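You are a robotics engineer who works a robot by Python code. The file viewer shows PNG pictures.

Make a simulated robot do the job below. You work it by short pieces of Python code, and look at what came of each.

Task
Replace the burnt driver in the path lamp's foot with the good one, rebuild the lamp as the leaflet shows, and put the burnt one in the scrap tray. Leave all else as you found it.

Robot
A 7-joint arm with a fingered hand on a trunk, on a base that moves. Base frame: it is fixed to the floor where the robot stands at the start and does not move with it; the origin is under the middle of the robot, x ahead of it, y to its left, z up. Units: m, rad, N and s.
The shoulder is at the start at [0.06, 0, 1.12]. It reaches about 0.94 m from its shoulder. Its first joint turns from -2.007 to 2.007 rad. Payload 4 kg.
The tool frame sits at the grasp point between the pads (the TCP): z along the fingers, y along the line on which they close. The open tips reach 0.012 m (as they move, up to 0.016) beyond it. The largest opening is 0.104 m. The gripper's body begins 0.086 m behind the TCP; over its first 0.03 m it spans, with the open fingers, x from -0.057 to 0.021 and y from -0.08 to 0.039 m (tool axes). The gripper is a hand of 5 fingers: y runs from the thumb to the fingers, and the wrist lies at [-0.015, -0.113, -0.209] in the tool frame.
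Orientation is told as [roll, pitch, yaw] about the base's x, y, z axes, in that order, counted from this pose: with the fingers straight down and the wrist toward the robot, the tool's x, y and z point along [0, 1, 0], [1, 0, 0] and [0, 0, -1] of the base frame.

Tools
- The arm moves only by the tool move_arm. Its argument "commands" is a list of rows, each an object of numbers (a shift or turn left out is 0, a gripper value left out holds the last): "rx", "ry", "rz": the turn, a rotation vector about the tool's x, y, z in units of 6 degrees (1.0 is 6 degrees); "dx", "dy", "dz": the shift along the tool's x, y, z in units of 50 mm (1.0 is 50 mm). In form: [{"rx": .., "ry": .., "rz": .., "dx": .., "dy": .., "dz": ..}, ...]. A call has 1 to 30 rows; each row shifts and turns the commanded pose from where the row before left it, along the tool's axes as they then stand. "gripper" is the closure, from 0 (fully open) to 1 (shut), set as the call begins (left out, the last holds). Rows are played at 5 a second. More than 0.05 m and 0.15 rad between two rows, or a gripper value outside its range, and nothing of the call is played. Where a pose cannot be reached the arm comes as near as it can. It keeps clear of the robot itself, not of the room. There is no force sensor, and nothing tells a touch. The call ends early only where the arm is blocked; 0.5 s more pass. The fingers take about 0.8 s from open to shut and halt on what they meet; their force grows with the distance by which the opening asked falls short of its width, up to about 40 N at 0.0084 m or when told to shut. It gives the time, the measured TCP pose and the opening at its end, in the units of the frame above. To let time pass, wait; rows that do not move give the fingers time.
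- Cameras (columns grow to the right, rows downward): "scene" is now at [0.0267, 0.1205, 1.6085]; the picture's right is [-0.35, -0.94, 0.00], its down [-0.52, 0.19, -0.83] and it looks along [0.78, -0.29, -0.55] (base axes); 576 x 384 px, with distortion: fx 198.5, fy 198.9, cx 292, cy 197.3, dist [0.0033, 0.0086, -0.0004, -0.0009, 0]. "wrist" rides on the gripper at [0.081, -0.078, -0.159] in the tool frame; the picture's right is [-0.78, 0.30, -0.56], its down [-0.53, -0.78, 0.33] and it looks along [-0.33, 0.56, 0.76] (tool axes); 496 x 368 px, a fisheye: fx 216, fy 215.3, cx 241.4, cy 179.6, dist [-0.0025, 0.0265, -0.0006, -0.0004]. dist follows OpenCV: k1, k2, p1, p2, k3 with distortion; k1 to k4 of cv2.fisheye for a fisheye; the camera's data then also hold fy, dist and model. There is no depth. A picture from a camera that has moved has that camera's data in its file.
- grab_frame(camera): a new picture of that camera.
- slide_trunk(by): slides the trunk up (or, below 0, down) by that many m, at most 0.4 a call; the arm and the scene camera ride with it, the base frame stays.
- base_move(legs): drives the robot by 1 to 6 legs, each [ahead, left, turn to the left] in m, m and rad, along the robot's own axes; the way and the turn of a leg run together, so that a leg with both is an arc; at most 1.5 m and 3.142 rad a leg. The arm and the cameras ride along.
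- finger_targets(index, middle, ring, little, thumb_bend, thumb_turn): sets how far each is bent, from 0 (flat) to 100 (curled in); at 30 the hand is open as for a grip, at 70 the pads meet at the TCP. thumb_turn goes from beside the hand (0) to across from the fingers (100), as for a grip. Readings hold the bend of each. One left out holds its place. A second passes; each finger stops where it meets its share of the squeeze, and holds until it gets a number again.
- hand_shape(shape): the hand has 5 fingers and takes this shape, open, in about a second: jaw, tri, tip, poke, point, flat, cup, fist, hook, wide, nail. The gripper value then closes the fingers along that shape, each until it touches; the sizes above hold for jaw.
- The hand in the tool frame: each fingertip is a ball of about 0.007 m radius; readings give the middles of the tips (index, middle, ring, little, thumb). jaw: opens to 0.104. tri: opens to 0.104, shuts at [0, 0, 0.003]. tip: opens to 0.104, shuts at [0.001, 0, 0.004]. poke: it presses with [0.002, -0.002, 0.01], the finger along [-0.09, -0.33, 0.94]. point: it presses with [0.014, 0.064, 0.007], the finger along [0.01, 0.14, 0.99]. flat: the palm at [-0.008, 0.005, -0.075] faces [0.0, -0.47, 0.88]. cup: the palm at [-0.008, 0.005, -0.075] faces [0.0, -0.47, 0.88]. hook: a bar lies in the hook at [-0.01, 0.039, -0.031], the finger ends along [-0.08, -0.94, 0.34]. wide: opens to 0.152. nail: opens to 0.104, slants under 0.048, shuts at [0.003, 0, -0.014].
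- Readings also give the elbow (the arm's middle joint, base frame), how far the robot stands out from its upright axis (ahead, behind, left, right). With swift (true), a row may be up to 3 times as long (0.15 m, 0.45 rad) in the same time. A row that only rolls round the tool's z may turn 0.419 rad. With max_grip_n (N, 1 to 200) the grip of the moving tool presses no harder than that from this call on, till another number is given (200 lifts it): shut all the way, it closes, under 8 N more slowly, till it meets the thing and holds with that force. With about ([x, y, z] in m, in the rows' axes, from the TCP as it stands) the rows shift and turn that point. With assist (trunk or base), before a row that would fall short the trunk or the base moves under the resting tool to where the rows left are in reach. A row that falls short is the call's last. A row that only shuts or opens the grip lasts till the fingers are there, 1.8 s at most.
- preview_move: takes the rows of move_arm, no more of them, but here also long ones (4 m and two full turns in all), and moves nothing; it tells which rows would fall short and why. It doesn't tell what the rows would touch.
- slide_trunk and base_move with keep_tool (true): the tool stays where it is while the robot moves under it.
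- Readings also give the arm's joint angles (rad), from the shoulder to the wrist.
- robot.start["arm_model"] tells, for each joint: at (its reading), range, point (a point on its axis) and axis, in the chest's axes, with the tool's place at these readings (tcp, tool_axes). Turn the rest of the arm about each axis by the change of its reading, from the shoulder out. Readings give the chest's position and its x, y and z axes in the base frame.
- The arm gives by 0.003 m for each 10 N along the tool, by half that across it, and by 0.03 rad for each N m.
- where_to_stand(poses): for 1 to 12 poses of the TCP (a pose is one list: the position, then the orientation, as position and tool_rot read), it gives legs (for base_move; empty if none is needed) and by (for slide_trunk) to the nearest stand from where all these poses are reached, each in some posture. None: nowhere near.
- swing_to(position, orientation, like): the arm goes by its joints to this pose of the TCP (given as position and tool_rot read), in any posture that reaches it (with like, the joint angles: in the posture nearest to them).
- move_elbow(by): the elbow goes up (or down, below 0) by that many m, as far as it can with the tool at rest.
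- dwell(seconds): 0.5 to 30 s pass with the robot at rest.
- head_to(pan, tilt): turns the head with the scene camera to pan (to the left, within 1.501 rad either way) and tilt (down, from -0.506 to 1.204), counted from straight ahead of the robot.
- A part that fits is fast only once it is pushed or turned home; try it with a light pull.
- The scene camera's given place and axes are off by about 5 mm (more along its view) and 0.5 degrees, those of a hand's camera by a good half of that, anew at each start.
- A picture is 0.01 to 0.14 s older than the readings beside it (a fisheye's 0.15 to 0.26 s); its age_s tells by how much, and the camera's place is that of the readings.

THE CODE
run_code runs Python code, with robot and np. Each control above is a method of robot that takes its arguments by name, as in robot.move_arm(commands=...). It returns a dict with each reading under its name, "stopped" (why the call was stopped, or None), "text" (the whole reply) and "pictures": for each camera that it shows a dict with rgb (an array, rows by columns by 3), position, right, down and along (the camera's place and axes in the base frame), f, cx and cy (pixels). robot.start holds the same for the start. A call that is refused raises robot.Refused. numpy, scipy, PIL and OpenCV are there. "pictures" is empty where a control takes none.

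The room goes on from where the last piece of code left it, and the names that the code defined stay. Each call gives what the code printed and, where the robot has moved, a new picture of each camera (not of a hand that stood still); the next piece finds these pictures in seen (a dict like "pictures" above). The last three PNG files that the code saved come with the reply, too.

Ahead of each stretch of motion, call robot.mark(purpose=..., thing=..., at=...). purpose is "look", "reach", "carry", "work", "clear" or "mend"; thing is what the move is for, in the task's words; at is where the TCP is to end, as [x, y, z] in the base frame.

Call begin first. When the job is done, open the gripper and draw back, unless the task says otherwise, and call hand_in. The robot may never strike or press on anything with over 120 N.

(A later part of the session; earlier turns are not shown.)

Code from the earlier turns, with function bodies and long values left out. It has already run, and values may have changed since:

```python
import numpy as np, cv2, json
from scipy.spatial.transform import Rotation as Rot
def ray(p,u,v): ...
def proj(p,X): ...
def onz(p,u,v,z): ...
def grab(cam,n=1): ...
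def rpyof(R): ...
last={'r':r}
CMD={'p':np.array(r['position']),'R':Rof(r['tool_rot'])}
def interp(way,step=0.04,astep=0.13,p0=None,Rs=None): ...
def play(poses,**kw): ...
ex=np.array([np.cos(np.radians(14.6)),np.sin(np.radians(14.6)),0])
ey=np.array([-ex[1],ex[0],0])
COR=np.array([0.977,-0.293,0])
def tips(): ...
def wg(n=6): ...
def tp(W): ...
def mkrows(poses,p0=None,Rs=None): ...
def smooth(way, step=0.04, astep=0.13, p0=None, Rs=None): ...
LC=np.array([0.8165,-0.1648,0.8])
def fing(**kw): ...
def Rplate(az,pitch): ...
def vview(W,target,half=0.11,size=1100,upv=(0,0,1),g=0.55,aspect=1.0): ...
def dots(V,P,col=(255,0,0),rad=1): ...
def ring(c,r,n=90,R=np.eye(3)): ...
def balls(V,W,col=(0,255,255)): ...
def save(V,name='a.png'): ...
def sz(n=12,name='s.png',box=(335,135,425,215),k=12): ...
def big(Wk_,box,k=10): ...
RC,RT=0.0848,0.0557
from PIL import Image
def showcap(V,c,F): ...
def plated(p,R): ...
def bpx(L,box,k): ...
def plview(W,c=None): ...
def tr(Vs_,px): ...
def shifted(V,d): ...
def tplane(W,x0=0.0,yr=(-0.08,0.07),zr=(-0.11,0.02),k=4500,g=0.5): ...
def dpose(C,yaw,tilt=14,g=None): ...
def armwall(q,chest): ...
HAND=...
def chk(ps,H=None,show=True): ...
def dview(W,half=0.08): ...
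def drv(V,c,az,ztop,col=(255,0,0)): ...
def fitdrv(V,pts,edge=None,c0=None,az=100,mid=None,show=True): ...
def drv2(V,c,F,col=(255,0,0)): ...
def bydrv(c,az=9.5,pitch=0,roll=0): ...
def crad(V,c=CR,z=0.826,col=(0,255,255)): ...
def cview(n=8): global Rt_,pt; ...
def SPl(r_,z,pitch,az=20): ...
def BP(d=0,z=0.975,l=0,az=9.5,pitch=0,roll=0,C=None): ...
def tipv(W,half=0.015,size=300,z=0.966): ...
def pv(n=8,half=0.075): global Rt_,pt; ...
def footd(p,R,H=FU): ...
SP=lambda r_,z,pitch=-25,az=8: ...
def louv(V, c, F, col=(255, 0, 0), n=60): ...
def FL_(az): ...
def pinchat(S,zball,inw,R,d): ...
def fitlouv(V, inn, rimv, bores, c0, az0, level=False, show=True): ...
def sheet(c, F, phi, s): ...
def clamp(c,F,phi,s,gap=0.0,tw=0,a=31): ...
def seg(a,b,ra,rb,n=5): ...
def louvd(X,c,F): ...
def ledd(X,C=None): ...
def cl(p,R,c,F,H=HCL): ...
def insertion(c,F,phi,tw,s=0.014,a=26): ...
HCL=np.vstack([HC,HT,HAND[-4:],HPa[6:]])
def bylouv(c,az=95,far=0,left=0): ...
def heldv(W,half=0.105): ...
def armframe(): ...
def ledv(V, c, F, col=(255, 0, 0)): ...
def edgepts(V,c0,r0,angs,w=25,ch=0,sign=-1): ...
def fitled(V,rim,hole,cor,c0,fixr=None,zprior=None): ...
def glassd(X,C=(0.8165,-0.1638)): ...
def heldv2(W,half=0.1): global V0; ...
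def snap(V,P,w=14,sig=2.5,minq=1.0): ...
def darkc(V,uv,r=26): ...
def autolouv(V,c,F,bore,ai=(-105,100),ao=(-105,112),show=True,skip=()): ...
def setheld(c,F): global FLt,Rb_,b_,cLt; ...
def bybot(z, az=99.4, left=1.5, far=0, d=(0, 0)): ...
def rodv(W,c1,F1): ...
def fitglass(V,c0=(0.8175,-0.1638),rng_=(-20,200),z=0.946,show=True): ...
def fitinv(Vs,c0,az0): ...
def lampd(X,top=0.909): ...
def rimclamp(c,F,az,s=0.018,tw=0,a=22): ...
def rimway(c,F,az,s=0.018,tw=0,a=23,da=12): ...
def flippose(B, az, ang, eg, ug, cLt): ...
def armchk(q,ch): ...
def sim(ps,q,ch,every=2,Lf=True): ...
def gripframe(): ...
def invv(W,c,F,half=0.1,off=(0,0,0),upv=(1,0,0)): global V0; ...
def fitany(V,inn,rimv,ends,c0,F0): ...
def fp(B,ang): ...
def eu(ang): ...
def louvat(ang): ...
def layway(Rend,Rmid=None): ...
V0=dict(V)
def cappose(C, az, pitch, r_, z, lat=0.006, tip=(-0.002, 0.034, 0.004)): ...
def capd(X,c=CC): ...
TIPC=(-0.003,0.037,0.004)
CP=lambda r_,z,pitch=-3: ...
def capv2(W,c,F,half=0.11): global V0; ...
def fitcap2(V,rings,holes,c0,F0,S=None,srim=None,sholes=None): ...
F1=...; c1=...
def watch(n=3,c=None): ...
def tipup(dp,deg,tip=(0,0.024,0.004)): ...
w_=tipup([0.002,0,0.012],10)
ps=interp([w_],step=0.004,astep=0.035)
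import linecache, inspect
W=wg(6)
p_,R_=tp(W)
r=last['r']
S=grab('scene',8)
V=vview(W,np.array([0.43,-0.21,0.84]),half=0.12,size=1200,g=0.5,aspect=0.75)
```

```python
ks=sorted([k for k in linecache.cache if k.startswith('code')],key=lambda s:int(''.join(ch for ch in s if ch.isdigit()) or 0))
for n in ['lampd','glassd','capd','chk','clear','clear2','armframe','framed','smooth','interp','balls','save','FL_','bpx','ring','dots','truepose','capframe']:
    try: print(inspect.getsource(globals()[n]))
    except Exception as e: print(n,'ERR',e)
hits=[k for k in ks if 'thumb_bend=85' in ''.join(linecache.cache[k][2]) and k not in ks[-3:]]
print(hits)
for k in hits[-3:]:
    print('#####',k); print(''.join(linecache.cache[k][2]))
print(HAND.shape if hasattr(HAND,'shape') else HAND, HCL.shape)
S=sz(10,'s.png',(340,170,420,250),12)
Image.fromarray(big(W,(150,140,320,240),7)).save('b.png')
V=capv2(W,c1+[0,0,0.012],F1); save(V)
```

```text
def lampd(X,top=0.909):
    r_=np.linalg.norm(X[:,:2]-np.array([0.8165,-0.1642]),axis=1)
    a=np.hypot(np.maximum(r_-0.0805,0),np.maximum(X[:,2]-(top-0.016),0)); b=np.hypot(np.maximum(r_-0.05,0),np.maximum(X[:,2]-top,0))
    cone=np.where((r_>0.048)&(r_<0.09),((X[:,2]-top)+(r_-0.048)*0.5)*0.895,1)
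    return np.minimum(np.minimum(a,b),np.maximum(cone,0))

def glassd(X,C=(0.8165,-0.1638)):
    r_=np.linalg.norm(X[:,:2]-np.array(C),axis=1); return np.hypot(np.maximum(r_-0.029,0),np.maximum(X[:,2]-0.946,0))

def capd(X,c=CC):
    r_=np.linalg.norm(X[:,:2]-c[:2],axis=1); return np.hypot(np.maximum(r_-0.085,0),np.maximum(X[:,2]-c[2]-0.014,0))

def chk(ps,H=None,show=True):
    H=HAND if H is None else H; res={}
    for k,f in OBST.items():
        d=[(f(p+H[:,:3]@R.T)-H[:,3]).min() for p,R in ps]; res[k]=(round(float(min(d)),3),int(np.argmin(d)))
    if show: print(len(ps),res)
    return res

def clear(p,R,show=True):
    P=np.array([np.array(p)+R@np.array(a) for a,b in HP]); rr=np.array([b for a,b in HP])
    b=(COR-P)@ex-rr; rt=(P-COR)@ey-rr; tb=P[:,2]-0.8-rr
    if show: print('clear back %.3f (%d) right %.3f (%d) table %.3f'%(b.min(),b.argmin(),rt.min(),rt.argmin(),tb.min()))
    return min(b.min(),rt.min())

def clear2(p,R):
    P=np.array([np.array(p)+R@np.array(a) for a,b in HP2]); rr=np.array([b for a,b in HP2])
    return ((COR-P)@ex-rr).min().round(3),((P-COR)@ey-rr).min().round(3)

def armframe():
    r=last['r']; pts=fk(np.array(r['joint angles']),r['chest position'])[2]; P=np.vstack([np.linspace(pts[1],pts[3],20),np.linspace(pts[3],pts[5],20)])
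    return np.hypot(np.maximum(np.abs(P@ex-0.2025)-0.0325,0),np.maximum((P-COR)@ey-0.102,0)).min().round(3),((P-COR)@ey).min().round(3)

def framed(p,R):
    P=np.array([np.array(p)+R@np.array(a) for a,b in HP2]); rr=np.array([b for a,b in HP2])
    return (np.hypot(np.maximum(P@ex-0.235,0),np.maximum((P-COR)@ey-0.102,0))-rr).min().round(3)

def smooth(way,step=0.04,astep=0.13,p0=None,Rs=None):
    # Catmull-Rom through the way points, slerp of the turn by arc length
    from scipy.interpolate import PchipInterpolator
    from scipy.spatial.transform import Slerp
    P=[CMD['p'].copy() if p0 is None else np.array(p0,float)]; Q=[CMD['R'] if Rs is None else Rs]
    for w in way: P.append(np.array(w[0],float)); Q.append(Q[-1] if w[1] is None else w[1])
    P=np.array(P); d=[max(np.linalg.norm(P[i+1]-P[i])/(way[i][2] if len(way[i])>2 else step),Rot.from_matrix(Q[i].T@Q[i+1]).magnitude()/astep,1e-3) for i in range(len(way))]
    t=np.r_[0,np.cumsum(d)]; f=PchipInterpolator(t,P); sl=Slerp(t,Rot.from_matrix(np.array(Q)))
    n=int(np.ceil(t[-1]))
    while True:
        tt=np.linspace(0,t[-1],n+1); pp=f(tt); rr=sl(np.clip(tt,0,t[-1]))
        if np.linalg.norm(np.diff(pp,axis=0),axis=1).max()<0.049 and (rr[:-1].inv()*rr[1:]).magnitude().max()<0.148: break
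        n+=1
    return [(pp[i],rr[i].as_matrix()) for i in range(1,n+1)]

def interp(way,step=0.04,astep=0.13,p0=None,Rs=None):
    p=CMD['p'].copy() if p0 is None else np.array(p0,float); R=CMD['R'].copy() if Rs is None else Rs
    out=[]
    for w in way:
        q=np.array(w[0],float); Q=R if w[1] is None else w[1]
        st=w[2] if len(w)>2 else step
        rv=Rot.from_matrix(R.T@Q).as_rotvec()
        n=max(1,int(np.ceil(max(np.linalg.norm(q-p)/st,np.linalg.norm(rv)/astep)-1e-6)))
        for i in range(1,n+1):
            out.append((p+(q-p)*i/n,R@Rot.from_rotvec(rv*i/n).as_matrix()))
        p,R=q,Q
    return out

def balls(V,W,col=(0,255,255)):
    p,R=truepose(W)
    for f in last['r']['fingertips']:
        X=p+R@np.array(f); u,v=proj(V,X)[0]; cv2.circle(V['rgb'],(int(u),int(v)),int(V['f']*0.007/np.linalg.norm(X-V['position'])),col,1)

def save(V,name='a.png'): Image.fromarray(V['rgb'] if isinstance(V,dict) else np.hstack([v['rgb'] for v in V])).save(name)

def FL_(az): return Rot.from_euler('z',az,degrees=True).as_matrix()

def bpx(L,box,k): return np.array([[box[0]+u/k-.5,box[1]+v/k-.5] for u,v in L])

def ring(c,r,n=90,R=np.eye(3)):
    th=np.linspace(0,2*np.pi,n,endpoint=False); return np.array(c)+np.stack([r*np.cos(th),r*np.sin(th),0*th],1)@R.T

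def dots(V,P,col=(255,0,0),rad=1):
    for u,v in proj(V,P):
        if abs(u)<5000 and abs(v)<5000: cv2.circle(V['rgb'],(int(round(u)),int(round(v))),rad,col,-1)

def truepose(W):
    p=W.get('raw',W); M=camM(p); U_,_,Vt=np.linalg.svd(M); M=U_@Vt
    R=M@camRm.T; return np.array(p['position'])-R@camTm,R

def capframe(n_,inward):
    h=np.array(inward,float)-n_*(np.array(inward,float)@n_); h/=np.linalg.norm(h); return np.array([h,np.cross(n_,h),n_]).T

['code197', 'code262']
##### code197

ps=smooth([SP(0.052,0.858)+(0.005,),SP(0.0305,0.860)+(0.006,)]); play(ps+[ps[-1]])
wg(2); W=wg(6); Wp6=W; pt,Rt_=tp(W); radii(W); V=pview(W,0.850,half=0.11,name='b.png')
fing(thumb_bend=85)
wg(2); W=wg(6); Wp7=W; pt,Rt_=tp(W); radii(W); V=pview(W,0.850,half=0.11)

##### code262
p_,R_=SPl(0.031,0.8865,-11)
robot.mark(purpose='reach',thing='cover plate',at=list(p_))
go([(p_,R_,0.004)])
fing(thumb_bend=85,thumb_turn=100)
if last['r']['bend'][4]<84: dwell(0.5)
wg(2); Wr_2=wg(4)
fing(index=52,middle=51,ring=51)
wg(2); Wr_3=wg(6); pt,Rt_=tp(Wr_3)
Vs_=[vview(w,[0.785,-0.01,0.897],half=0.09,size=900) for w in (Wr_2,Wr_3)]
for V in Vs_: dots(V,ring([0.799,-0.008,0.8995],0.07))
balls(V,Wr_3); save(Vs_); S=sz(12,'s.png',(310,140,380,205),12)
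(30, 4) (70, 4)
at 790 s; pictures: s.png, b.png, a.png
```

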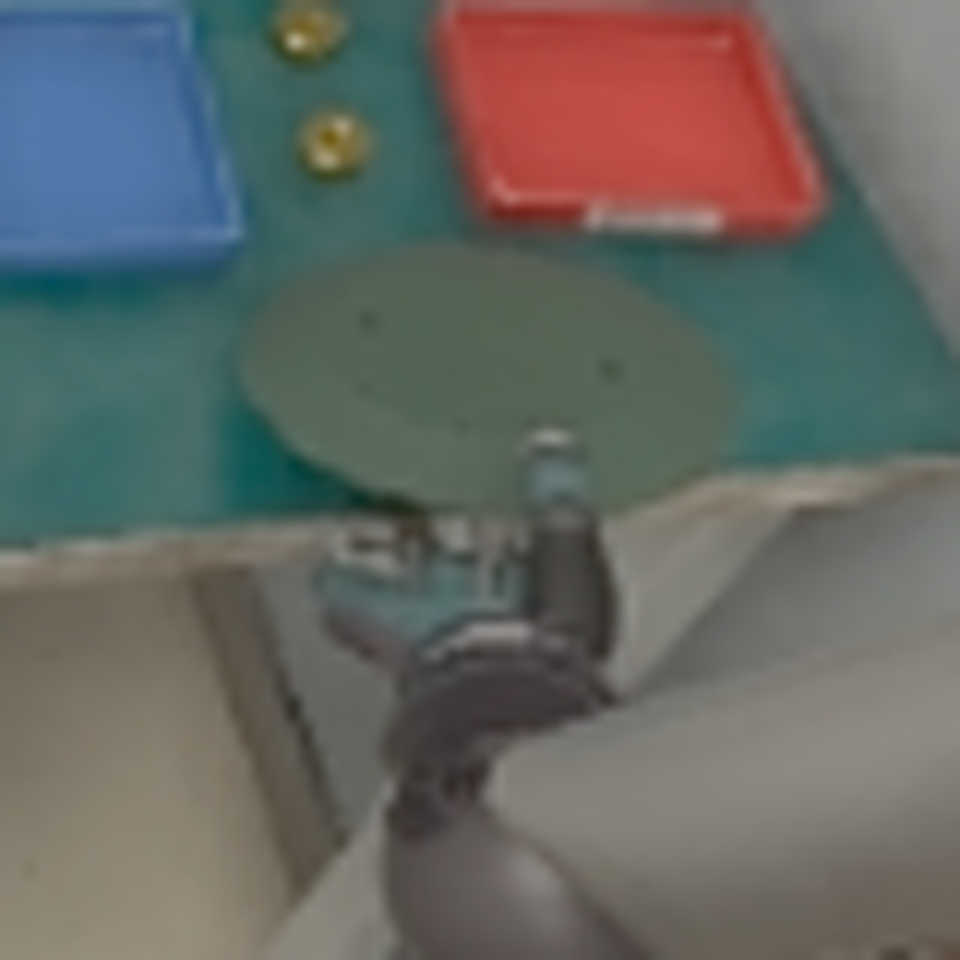

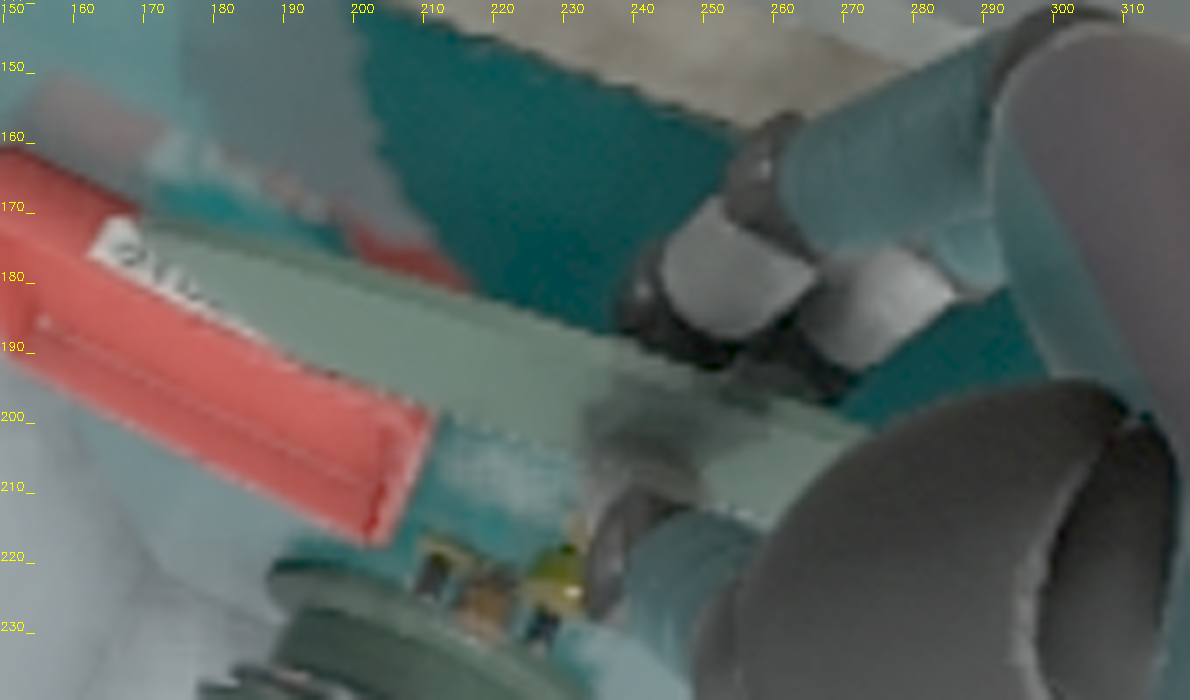

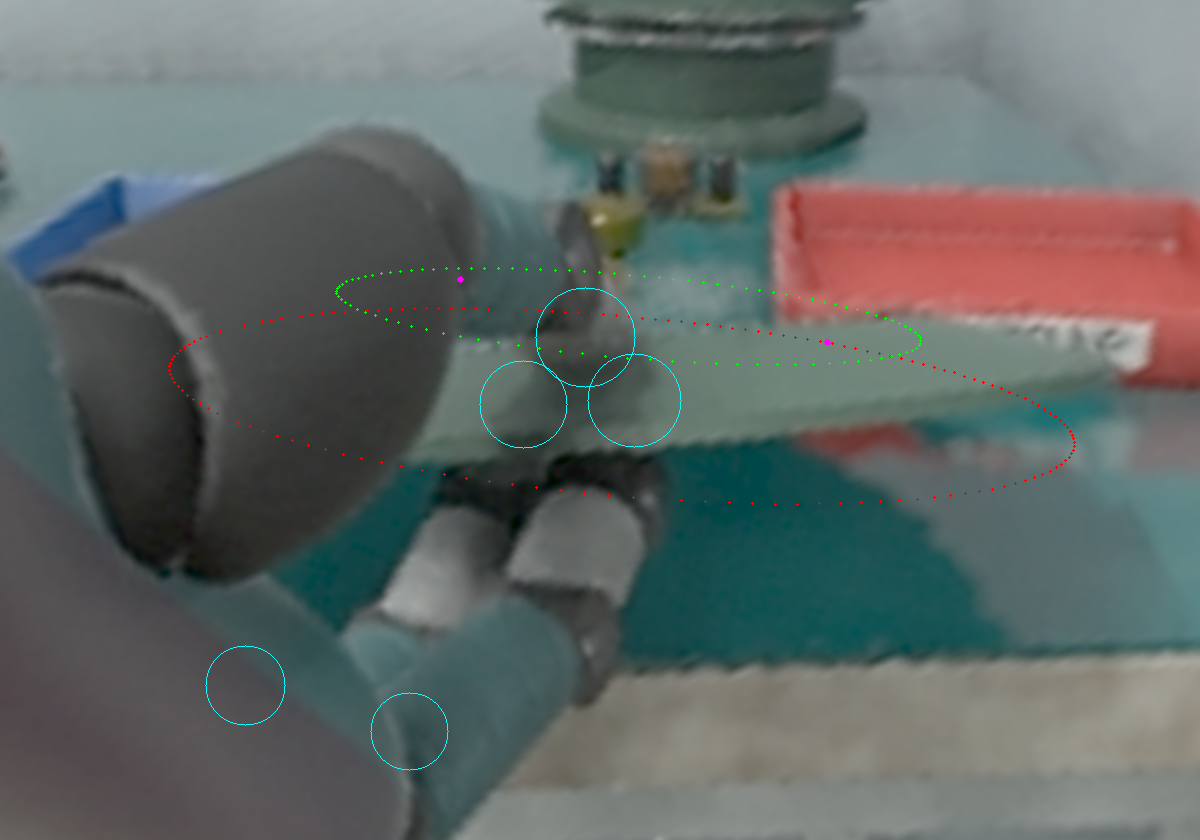

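```python
pt,Rt_=tp(W)
rimc=[(440,462),(560,455),(680,444),(800,433),(900,421),(1000,406),(1080,390),(1110,378)]
sil=[(470,338),(660,338),(740,331),(830,324),(900,320)]
srim=bpx([(240,365),(270,295),(350,255),(450,241),(560,258),(660,303),(730,370),(740,420),(700,478),(640,505),(440,506),(340,478),(270,425)],(340,170),12)
sh=bpx([(367,320),(610,370)],(340,170),12)
c2,F2=fitcap2(V0,[(RC,0,rimc),(RT,0.014,sil)],[],np.array([0.445,-0.21,0.835]),Rot.from_rotvec([-0.1,0.3,0]).as_matrix()@FL_(70),S,srim,[(1,*sh[0]),(-1,*sh[1])])
U=dict(V0); U['rgb']=V0['rgb'].copy(); showcap(U,c2,F2); balls(U,W); save(U)
X=pt+np.array(last['r']['fingertips'])@Rt_.T; v=(X-c2)@F2; print(np.c_[np.hypot(v[:,0],v[:,1]),v[:,2]].round(4))
rg=ring(c2,RC,90,F2); print(rg[np.argmin(rg[:,2])], c2@ex)
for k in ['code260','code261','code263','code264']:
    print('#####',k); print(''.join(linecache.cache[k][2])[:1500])
```

```text
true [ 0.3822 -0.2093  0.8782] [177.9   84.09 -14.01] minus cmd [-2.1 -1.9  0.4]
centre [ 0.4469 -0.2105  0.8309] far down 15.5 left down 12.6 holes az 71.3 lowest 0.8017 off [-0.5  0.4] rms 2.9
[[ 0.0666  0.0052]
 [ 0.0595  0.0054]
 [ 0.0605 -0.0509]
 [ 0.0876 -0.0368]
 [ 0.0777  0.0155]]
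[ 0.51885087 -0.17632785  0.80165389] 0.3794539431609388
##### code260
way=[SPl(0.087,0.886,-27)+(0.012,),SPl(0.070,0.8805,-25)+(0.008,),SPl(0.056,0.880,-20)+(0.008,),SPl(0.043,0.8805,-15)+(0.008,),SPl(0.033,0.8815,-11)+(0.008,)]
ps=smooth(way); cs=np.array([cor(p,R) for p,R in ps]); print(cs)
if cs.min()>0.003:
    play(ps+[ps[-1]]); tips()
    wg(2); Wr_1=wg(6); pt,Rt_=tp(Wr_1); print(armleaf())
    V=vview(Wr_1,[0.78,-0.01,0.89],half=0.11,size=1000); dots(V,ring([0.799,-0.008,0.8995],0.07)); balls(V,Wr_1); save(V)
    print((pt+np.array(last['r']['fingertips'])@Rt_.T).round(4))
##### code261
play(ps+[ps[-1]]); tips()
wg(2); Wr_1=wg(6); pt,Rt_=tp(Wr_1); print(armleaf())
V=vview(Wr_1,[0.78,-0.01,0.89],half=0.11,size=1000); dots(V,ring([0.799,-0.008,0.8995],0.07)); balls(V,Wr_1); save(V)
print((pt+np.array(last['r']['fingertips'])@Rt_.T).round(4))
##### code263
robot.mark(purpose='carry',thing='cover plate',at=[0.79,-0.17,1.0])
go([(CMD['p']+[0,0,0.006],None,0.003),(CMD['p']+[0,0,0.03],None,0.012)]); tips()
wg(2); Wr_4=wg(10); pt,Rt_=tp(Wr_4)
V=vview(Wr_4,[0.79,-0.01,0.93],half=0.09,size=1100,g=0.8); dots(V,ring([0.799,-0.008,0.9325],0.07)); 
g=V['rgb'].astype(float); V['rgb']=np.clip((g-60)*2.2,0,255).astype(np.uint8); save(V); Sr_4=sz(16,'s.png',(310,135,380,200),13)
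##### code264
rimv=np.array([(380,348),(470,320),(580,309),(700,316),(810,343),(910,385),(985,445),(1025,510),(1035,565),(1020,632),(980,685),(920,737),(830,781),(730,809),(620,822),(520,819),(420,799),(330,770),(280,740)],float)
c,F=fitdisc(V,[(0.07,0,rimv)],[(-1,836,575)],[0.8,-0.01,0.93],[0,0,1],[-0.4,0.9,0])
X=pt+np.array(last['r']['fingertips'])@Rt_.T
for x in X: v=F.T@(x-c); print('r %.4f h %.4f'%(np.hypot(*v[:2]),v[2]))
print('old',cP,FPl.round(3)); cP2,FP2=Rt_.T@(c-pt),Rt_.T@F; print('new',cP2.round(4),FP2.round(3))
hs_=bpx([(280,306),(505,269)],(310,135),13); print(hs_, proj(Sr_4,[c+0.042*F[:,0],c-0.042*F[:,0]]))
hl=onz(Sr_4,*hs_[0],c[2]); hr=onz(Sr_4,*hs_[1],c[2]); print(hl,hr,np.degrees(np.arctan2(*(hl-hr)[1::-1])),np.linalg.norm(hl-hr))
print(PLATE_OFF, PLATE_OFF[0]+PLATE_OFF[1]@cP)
at 790 s; pictures: a.png
```

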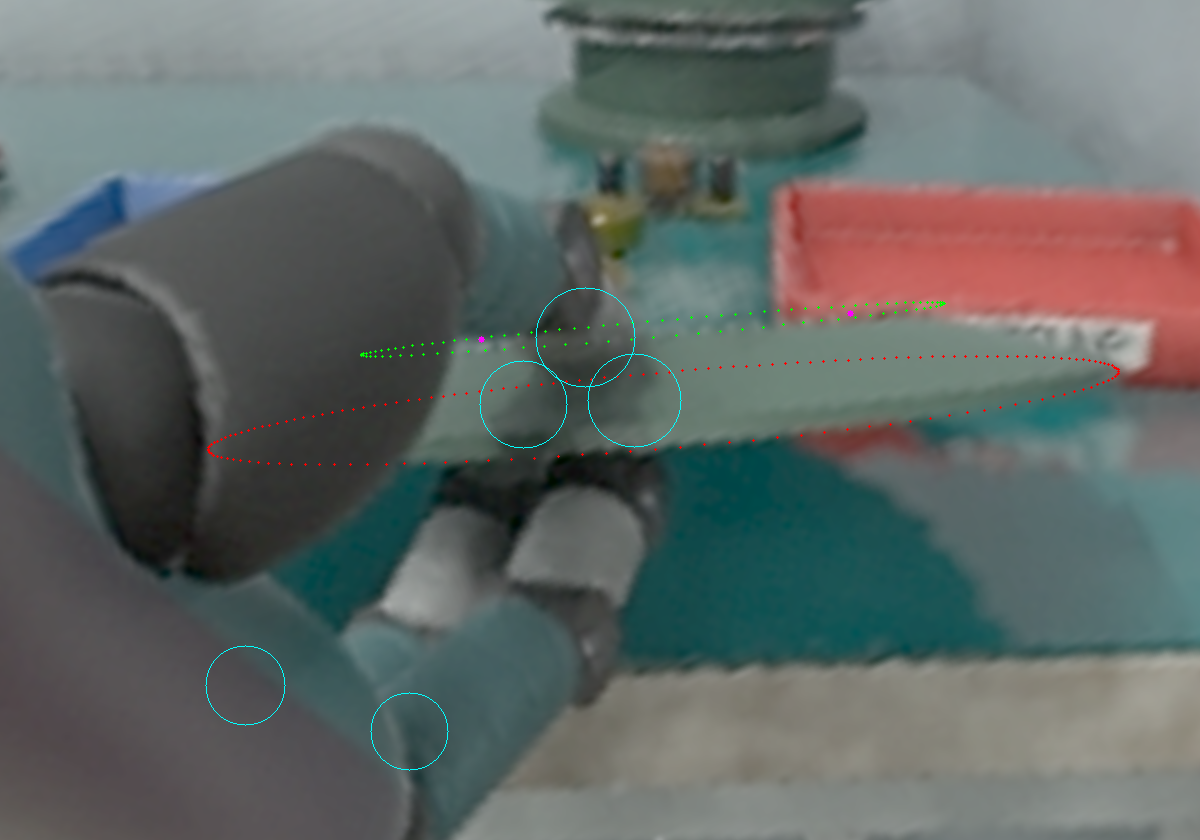

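```python
def intool(px,x=0.008):
    d=ray(W,*px); d=d[1] if isinstance(d,tuple) else d
    o=Rt_.T@(np.array(W['position'])-pt); d=Rt_.T@d; s=(x-o[0])/d[0]; return (o+s*d).round(4),round(s,3)
for nm,px in [('DIP',(662,308)),('PIP',(775,175)),('MCP',(1075,75)),('prox top near PIP',(825,252)),('prox top',(930,215)),('prox bottom',(900,75))]:
    print(nm,intool(bpx([px],(150,140),7)[0]),intool(bpx([px],(150,140),7)[0],0.011))
print(HAND.round(3))
```

```text
DIP (array([ 0.008 ,  0.0337, -0.0018]), np.float64(0.205)) (array([ 0.011 ,  0.0291, -0.0083]), np.float64(0.197))
PIP (array([ 0.008 ,  0.0486, -0.0206]), np.float64(0.2)) (array([ 0.011 ,  0.0433, -0.0263]), np.float64(0.192))
MCP (array([ 0.008 ,  0.0337, -0.0762]), np.float64(0.156)) (array([ 0.011 ,  0.029 , -0.0796]), np.float64(0.15))
prox top near PIP (array([ 0.008 ,  0.0271, -0.0386]), np.float64(0.175)) (array([ 0.011 ,  0.0227, -0.0435]), np.float64(0.167))
prox top (array([ 0.008 ,  0.0239, -0.0571]), np.float64(0.16)) (array([ 0.011 ,  0.0196, -0.0613]), np.float64(0.154))
prox bottom (array([ 0.008 ,  0.0535, -0.0438]), np.float64(0.188)) (array([ 0.011 ,  0.048 , -0.0486]), np.float64(0.181))
[[ 0.006  0.038  0.004  0.007]
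 [ 0.006  0.041 -0.012  0.009]
 [ 0.006  0.045 -0.031  0.011]
 [ 0.006  0.039 -0.048  0.01 ]
 [ 0.006  0.031 -0.066  0.011]
 [-0.011  0.04   0.004  0.007]
 [-0.011  0.043 -0.012  0.009]
 [-0.011  0.047 -0.031  0.011]
 [-0.011  0.041 -0.048  0.01 ]
 [-0.011  0.033 -0.066  0.011]
 [-0.028  0.04   0.001  0.007]
 [-0.028  0.043 -0.015  0.009]
 [-0.028  0.047 -0.034  0.011]
 [-0.028  0.041 -0.051  0.01 ]
 [-0.028  0.033 -0.069  0.011]
 [-0.043  0.042 -0.011  0.007]
 [-0.043  0.045 -0.027  0.009]
 [-0.043  0.049 -0.046  0.011]
 [-0.043  0.043 -0.063  0.01 ]
 [-0.043  0.035 -0.081  0.011]
 [ 0.081 -0.078 -0.159  0.035]
 [-0.015 -0.113 -0.209  0.046]
 [-0.015 -0.06  -0.14   0.05 ]
 [ 0.    -0.032  0.003  0.008]
 [ 0.003 -0.035 -0.03   0.012]
 [ 0.    -0.03  -0.06   0.018]
 [ 0.01   0.02  -0.09   0.014]
 [-0.045  0.02  -0.09   0.014]
 [ 0.01  -0.02  -0.11   0.014]
 [-0.045 -0.02  -0.11   0.014]]
at 790 s; pictures: none, as the robot has not moved
```

```python
tipT=np.array(last['r']['fingertips'][0]); Xi=pt+Rt_@tipT; vi=(Xi-c2)@F2
rg=ring(c2,RC,180,F2); Pc=rg[np.argmin(rg[:,2])]; vc=(Pc-c2)@F2
Fn=FL_(79.0); u_=(Pc-Xi)[:2]; a_=np.arctan2(u_[1],u_[0])+np.radians(4); nrm=np.array([-np.sin(a_),np.cos(a_),0])
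from scipy.optimize import brentq
Cof=lambda s: 0.3565*ex+s*ey+[0,0,0.8025]
s_=brentq(lambda s:(Cof(s)+Fn@vc-Pc)@nrm,-0.6,0); Cn=Cof(s_); Xn=Cn+Fn@vi; Xn[2]=0.8058
print('Cn',Cn.round(4),'tip from',Xi.round(4),'to',Xn.round(4),'far rim moves',(Cn+Fn@vc-Pc).round(4))
AZC=-4.3; Rn=Rplate(AZC,7); pn=Xn-Rn@tipT
print(CMD['p'],np.degrees(rpyof(CMD['R'])),pn,np.degrees(rpyof(Rn)))
from scipy.spatial.transform import Slerp
sl=Slerp([0,1],Rot.from_matrix(np.array([CMD['R'],Rn]))); p0=CMD['p'].copy()
way=[(p0-0.011*ex+[0,0,-0.003],sl(0.15).as_matrix(),0.005),(p0+(pn-p0)*[0.85,0.7,0.55],sl(0.7).as_matrix(),0.009),(pn+[0,0,0.006],sl(0.97).as_matrix(),0.008),(pn,Rn,0.004)]
ps=smooth(way); print(len(ps),robot.preview_move(commands=mkrows(ps))['text'][:200])
for p,R in ps: 
    X=p+np.array(last['r']['fingertips'])@R.T; print((X@ex).round(3),X[:,2].round(3))
```

```text
Cn [ 0.4292 -0.2333  0.8025] tip from [ 0.3862 -0.2181  0.8575] to [ 0.366  -0.2542  0.8058] far rim moves [-0.0206 -0.0086  0.0009]
[ 0.38435105 -0.20740333  0.87781581] [-180.   83.  -12.] [ 0.36049283 -0.24610101  0.82641544] [180.   83.   -4.3]
11 every row is in reach
fingertips at the last pose, as now bent (base frame): [[0.367, -0.254, 0.806], [0.37, -0.235, 0.8], [0.361, -0.215, 0.74], [0.345, -0.196, 0.755], [0.357, -0.25, 0.818]]
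[0.317 0.327 0.328 0.319 0.31 ] [0.857 0.852 0.79  0.806 0.869]
[0.312 0.323 0.323 0.314 0.306] [0.855 0.85  0.789 0.804 0.867]
[0.309 0.319 0.319 0.31  0.302] [0.852 0.847 0.786 0.802 0.865]
[0.305 0.315 0.315 0.305 0.298] [0.847 0.842 0.781 0.796 0.86 ]
[0.301 0.311 0.31  0.3   0.294] [0.84  0.835 0.774 0.79  0.853]
[0.298 0.307 0.306 0.296 0.291] [0.833 0.828 0.767 0.782 0.846]
[0.295 0.304 0.303 0.292 0.288] [0.827 0.822 0.76  0.776 0.839]
[0.292 0.301 0.299 0.288 0.285] [0.82  0.815 0.754 0.769 0.833]
[0.29  0.299 0.297 0.286 0.283] [0.814 0.809 0.748 0.763 0.826]
[0.29  0.299 0.296 0.285 0.283] [0.809 0.804 0.743 0.758 0.822]
[0.29  0.299 0.296 0.285 0.283] [0.806 0.801 0.739 0.755 0.818]
at 790 s; pictures: scene, wrist
```

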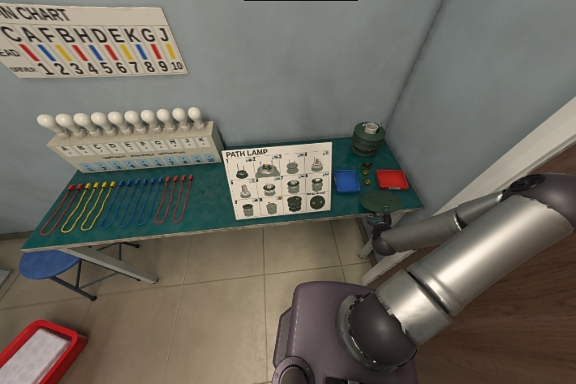

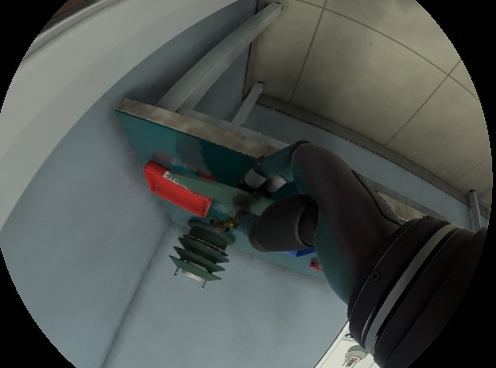

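```python
robot.mark(purpose='mend',thing='the cap',at=[float(v) for v in pn])
play(ps+[ps[-1]]); tips(); print(armframe())
wg(2); W=wg(6); pt,Rt_=tp(W); V=capv2(W,Cn,Fn); dots(V,[0.334*ex+s*ey+[0,0,0.8] for s in np.arange(-0.6,0,0.004)],(255,255,0)); save(V)
S=sz(10,'s.png',(345,175,425,255),12)
```

```text
t 793.1 pos [0.3607, -0.2464, 0.8267] rpy [178.7  83.   -5.4] open 0.0005 stopped None
   q [1.044, 1.23, 0.367, 2.154, -0.548, -0.993, 2.663] elbow [0.0965, -0.3472, 1.2361] bend [59.0, 56.0, 12.0, 12.0, 78.0, 100.0]
   err mm [ 0.2 -0.3  0.3] deg [-0.16  0.03  0.14]
tips [[0.0077, 0.0212, 0.0035], [-0.0119, 0.0242, 0.0053], [-0.0305, 0.084, -0.0117], [-0.0496, 0.0686, -0.0277], [0.0045, 0.0095, -0.0052]] open 0.0005
(np.float64(0.177), np.float64(0.171))
true [ 0.3597 -0.2474  0.8272] [178.62  83.01  -5.61] minus cmd [-0.8 -1.3  0.8]
at 793 s; pictures: scene, wrist, a.png, s.png
```

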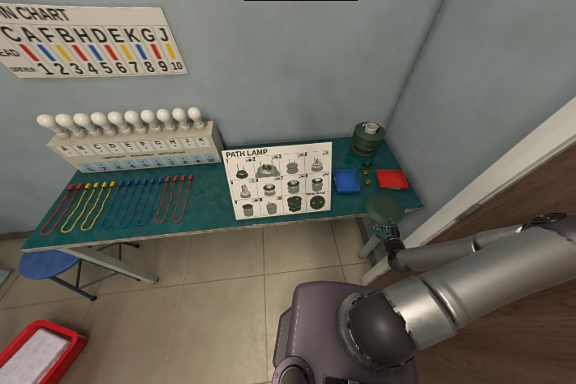

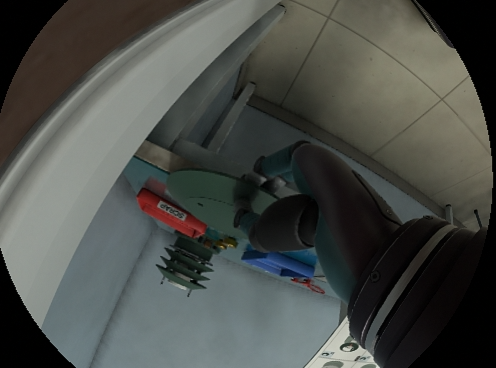

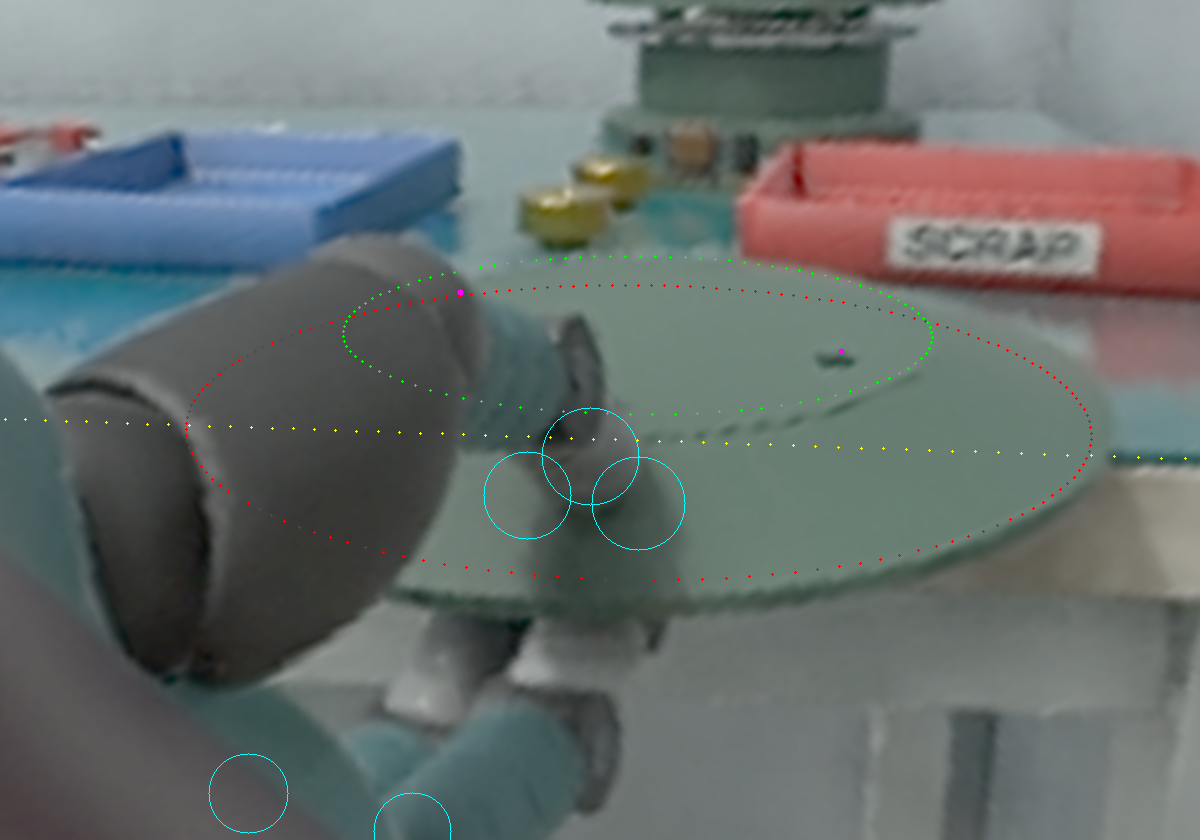

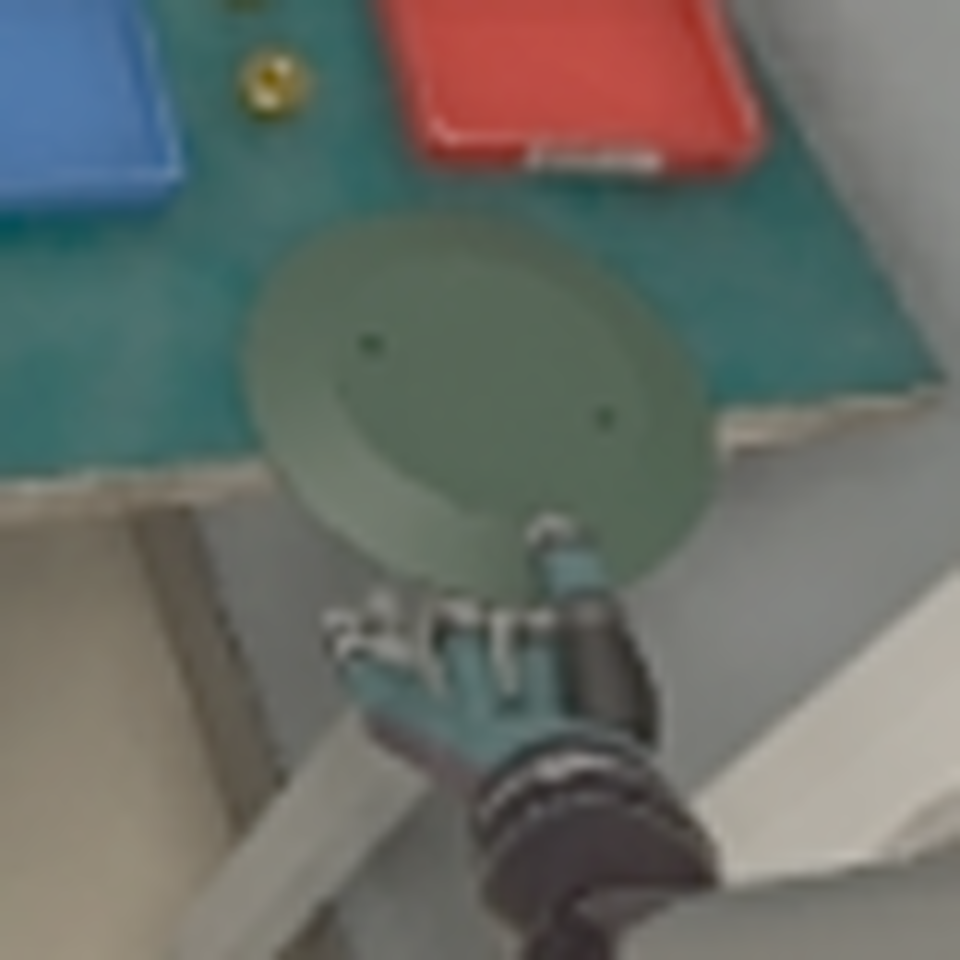

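```python
rimc=[(400,598),(480,610),(580,616),(700,612),(800,603),(900,582),(1000,552),(1070,512)]
rimt=[(1110,440),(1095,395),(1050,355),(1000,330)]
topc=[(660,440),(760,427),(850,404),(910,380)]
sil=[(560,256),(640,254),(720,260)]
srim=bpx([(240,370),(262,290),(330,225),(430,207),(540,230),(640,305),(705,395),(724,470),(700,545),(650,590),(480,600),(400,578),(320,525),(262,450)],(345,175),12)
sh=bpx([(372,345),(603,416)],(345,175),12)
c3,F3=fitcap2(V0,[(RC,0,rimc),(RC,0.002,rimt),(RT,0.014,topc+sil)],[(-1,835,359)],Cn,Fn,S,srim,[(1,*sh[0]),(-1,*sh[1])])
U=dict(V0); U['rgb']=V0['rgb'].copy(); showcap(U,c3,F3); balls(U,W); save(U)
X=pt+np.array(last['r']['fingertips'])@Rt_.T; v=(X-c3)@F3; print(np.c_[np.hypot(v[:,0],v[:,1]),v[:,2]].round(4))
print('centre ex',c3@ex,'bushes',[((c3+s*0.042*F3[:,0]-0.0025*F3[:,2])@ex).round(4) for s in (1,-1)],[(c3+s*0.042*F3[:,0]-0.0025*F3[:,2])[2].round(4) for s in (1,-1)])
print('edge',[round(onz(V0,u,v_,0.8)@ex,4) for u,v_ in [(1120,463),(1190,465)]],[round(onz(S,*q,0.8)@ex,4) for q in bpx([(30,485),(240,463),(740,415),(920,388)],(345,175),12)])
```

```text
centre [ 0.4151 -0.2359  0.8053] far down -1.1 left down 0.7 holes az 76.5 lowest 0.8033 off [-0.4  2.8] rms 4.0
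[[ 0.0537  0.002 ]
 [ 0.0464 -0.0006]
 [ 0.0591 -0.0617]
 [ 0.0821 -0.0478]
 [ 0.0616  0.0128]]
centre ex 0.34224772770983963 bushes [np.float64(0.3621), np.float64(0.3225)] [np.float64(0.8024), np.float64(0.8031)]
edge [np.float64(0.3307), np.float64(0.3308)] [np.float64(0.3403), np.float64(0.3416), np.float64(0.3428), np.float64(0.3476)]
at 793 s; pictures: a.png
```

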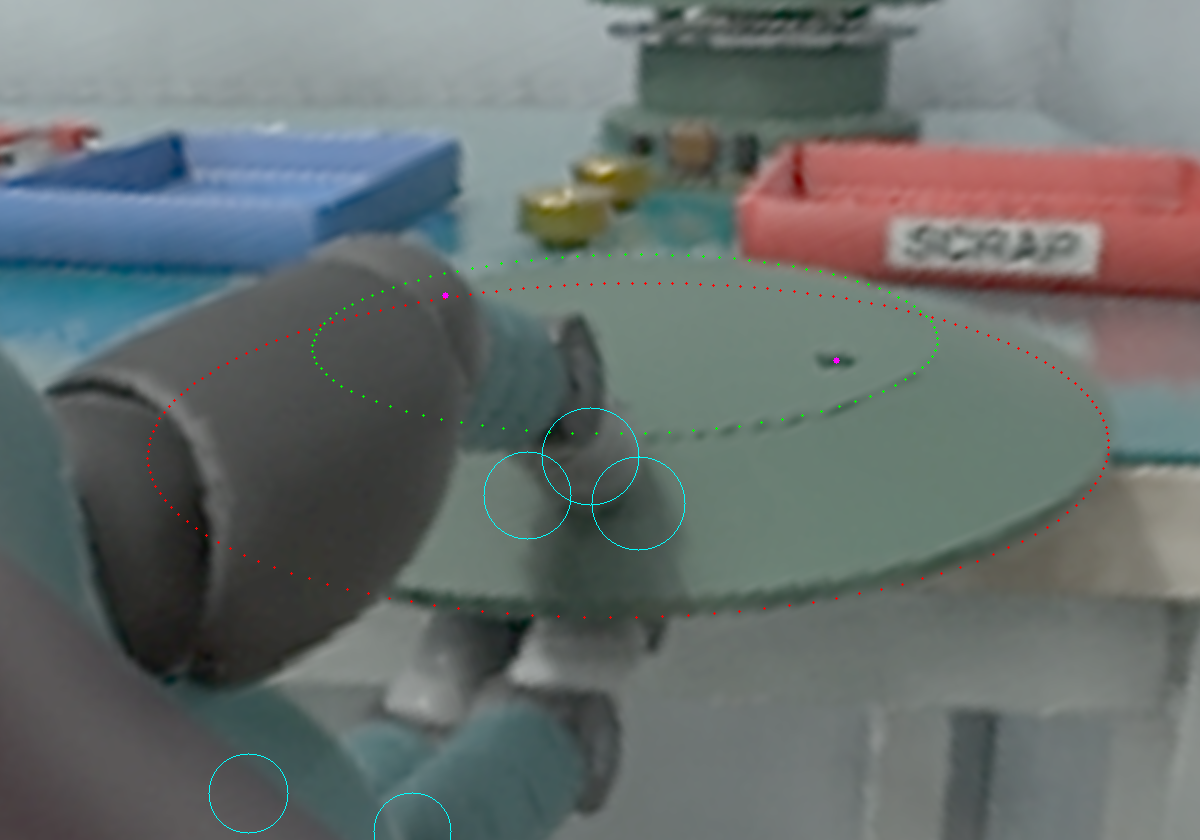

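```python
r=fing(index=50,middle=50,ring=47,little=42,thumb_bend=66,thumb_turn=100)
wg(2); W=wg(6); pt,Rt_=tp(W); V=capv2(W,c3,F3); dots(V,[0.333*ex+s*ey+[0,0,0.8] for s in np.arange(-0.6,0,0.004)],(255,255,0)); save(V)
S=sz(10,'s.png',(345,175,425,255),12)
g=robot.grab_frame(camera='wrist'); print(g.get('bend'),g.get('fingertips'))
```

```text
bend [50.0, 50.0, 47.0, 42.0, 67.0, 100.0] open 0.032 
  tips [[0.006, 0.033, 0.0041], [-0.0105, 0.0328, 0.004], [-0.0283, 0.0376, 0.0009], [-0.0418, 0.0449, -0.0134], [-0.0005, -0.013, 0.0031]] 
  span [0.0465 0.0469 0.0578 0.073 ]
true [ 0.3598 -0.2471  0.8271] [178.16  82.93  -6.05] minus cmd [-0.7 -1.   0.7]
None None
at 794 s; pictures: scene, wrist, a.png, s.png
```

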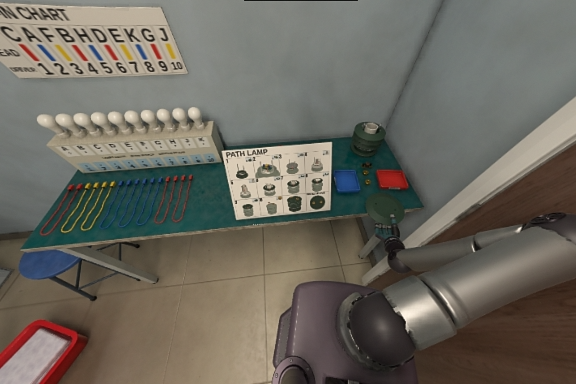

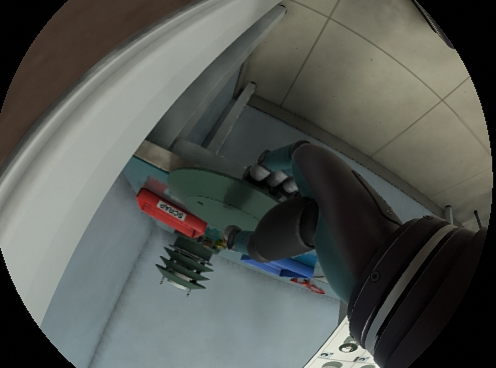

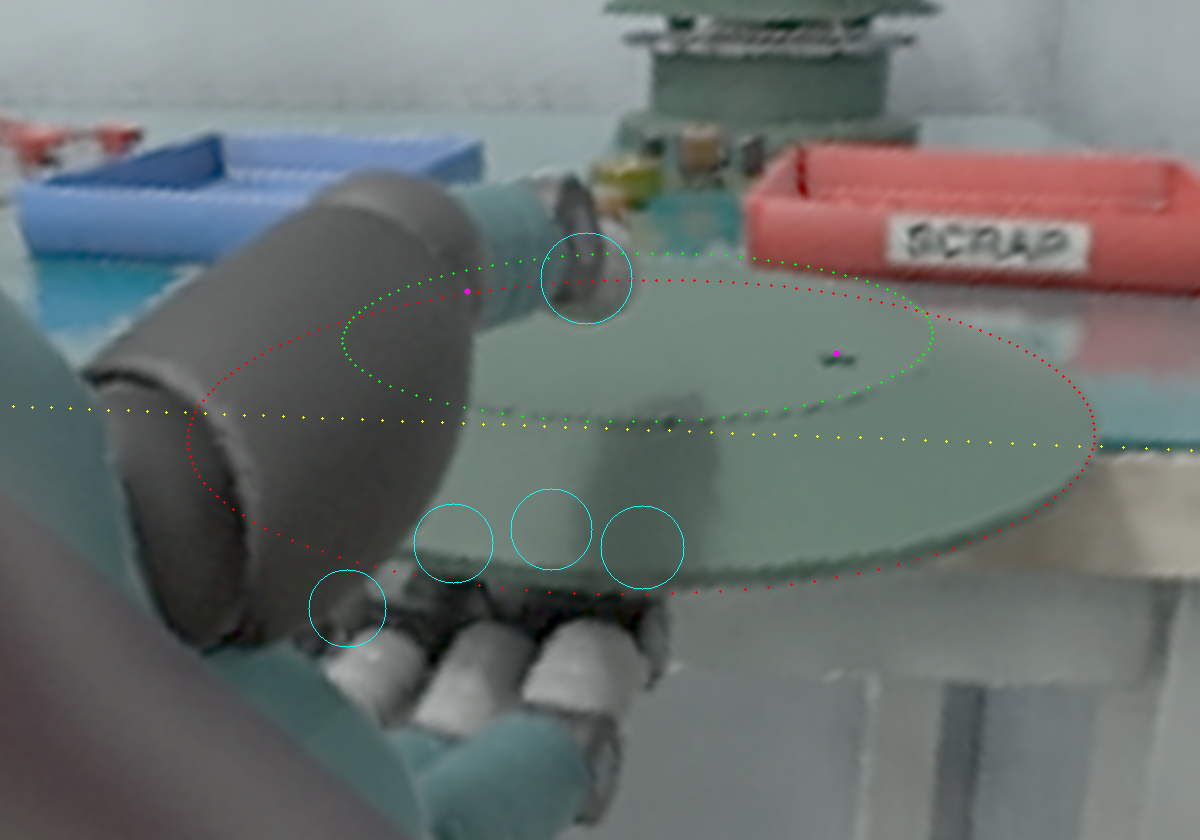

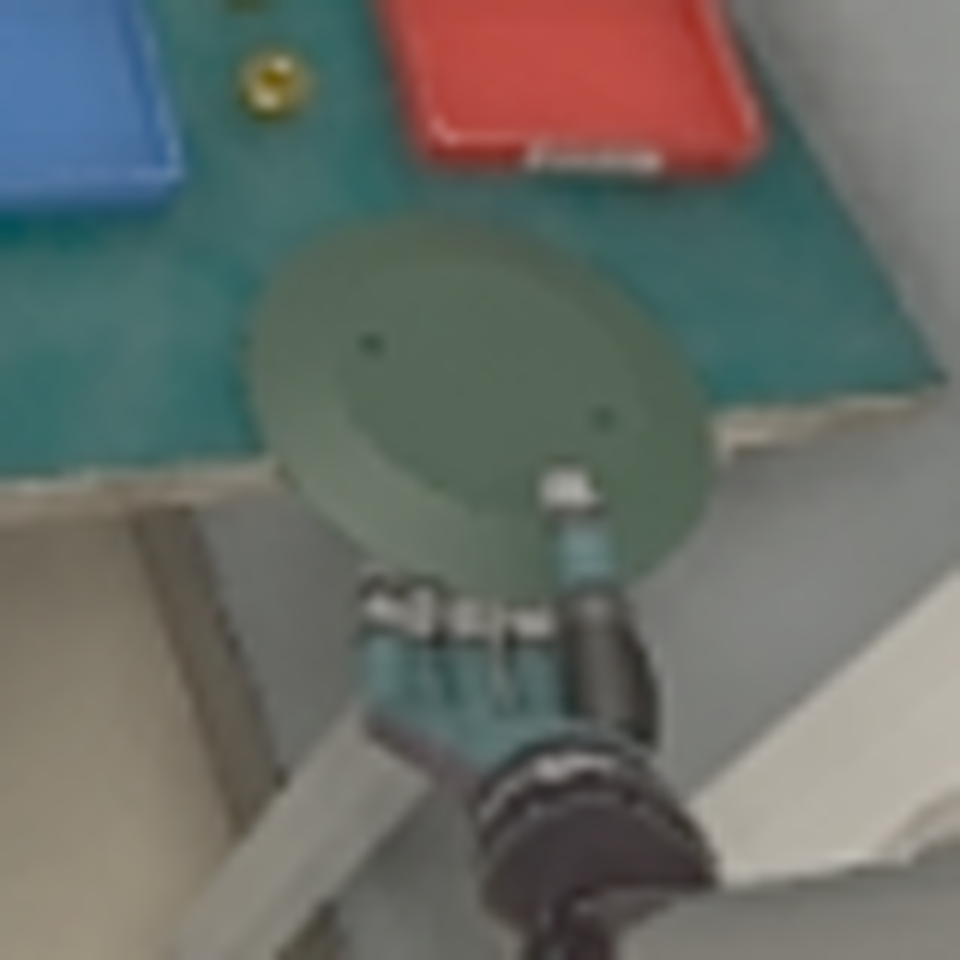

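```python
from scipy.ndimage import gaussian_filter, map_coordinates
def arc(c,F,r_,h,a0,a1,n):
    # angles in the base frame (deg) round the cap's axis
    hx=np.array([1.,0,0])-F[:,2]*F[0,2]; hx/=np.linalg.norm(hx); hy=np.cross(F[:,2],hx); th=np.radians(np.linspace(a0,a1,n))
    return c+h*F[:,2]+r_*(np.cos(th)[:,None]*hx+np.sin(th)[:,None]*hy)
rimc=[(420,565),(500,579),(600,586),(700,585),(800,577),(900,561),(1000,531),(1060,499)]
rimt=[(1098,430),(1088,395),(1048,355),(1000,330)]
topc=[(505,412),(560,419),(620,424),(720,419),(790,411),(860,396)]
sil=[(650,259),(720,263)]
srim=bpx([(240,372),(262,292),(330,230),(430,212),(540,234),(640,308),(702,395),(721,465),(698,540),(650,586),(480,594),(400,573),(320,521),(262,448)],(345,175),12)
sh=bpx([(372,345),(602,416)],(345,175),12)
c4,F4=fitcap2(V0,[(RC,0,rimc),(RC,0.002,rimt),(RT,0.014,topc+sil)],[(-1,837,359)],c3,F3,S,srim,[(1,*sh[0]),(-1,*sh[1])])
print('ex',c4@ex,'bush z',[(c4+s*0.042*F4[:,0]-0.0025*F4[:,2])[2].round(4) for s in (1,-1)])
U=dict(V0); U['rgb']=V0['rgb'].copy(); showcap(U,c4,F4); balls(U,W); save(U)
X=pt+np.array(last['r']['fingertips'])@Rt_.T; v=(X-c4)@F4; print(np.c_[np.hypot(v[:,0],v[:,1]),v[:,2],X@ex].round(4))
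print('edge',[round(onz(V0,u,v_,0.8)@ex,4) for u,v_ in [(1110,452),(1190,455)]])
print('thumb tip px',proj(V0,X[4]),'scene thumb',proj(S,X[4]),bpx([(568,487)],(345,175),12))
Image.fromarray(big(W,(160,150,300,260),8)).save('b.png')
```

```text
centre [ 0.42   -0.2365  0.8031] far down -0.7 left down 1.0 holes az 73.5 lowest 0.8013 off [-0.5  2.2] rms 3.3
ex 0.3467775626283446 bush z [np.float64(0.8), np.float64(0.8012)]
[[ 0.0553 -0.008   0.2916]
 [ 0.0515 -0.0075  0.2968]
 [ 0.0555 -0.0124  0.3002]
 [ 0.0725 -0.0211  0.2919]
 [ 0.0593  0.0377  0.2874]]
edge [np.float64(0.3303), np.float64(0.3302)]
thumb tip px [[586.76443028 278.42319162]] scene thumb [[390.62614504 217.40024734]] [[391.83333333 215.08333333]]
at 794 s; pictures: a.png, b.png
```

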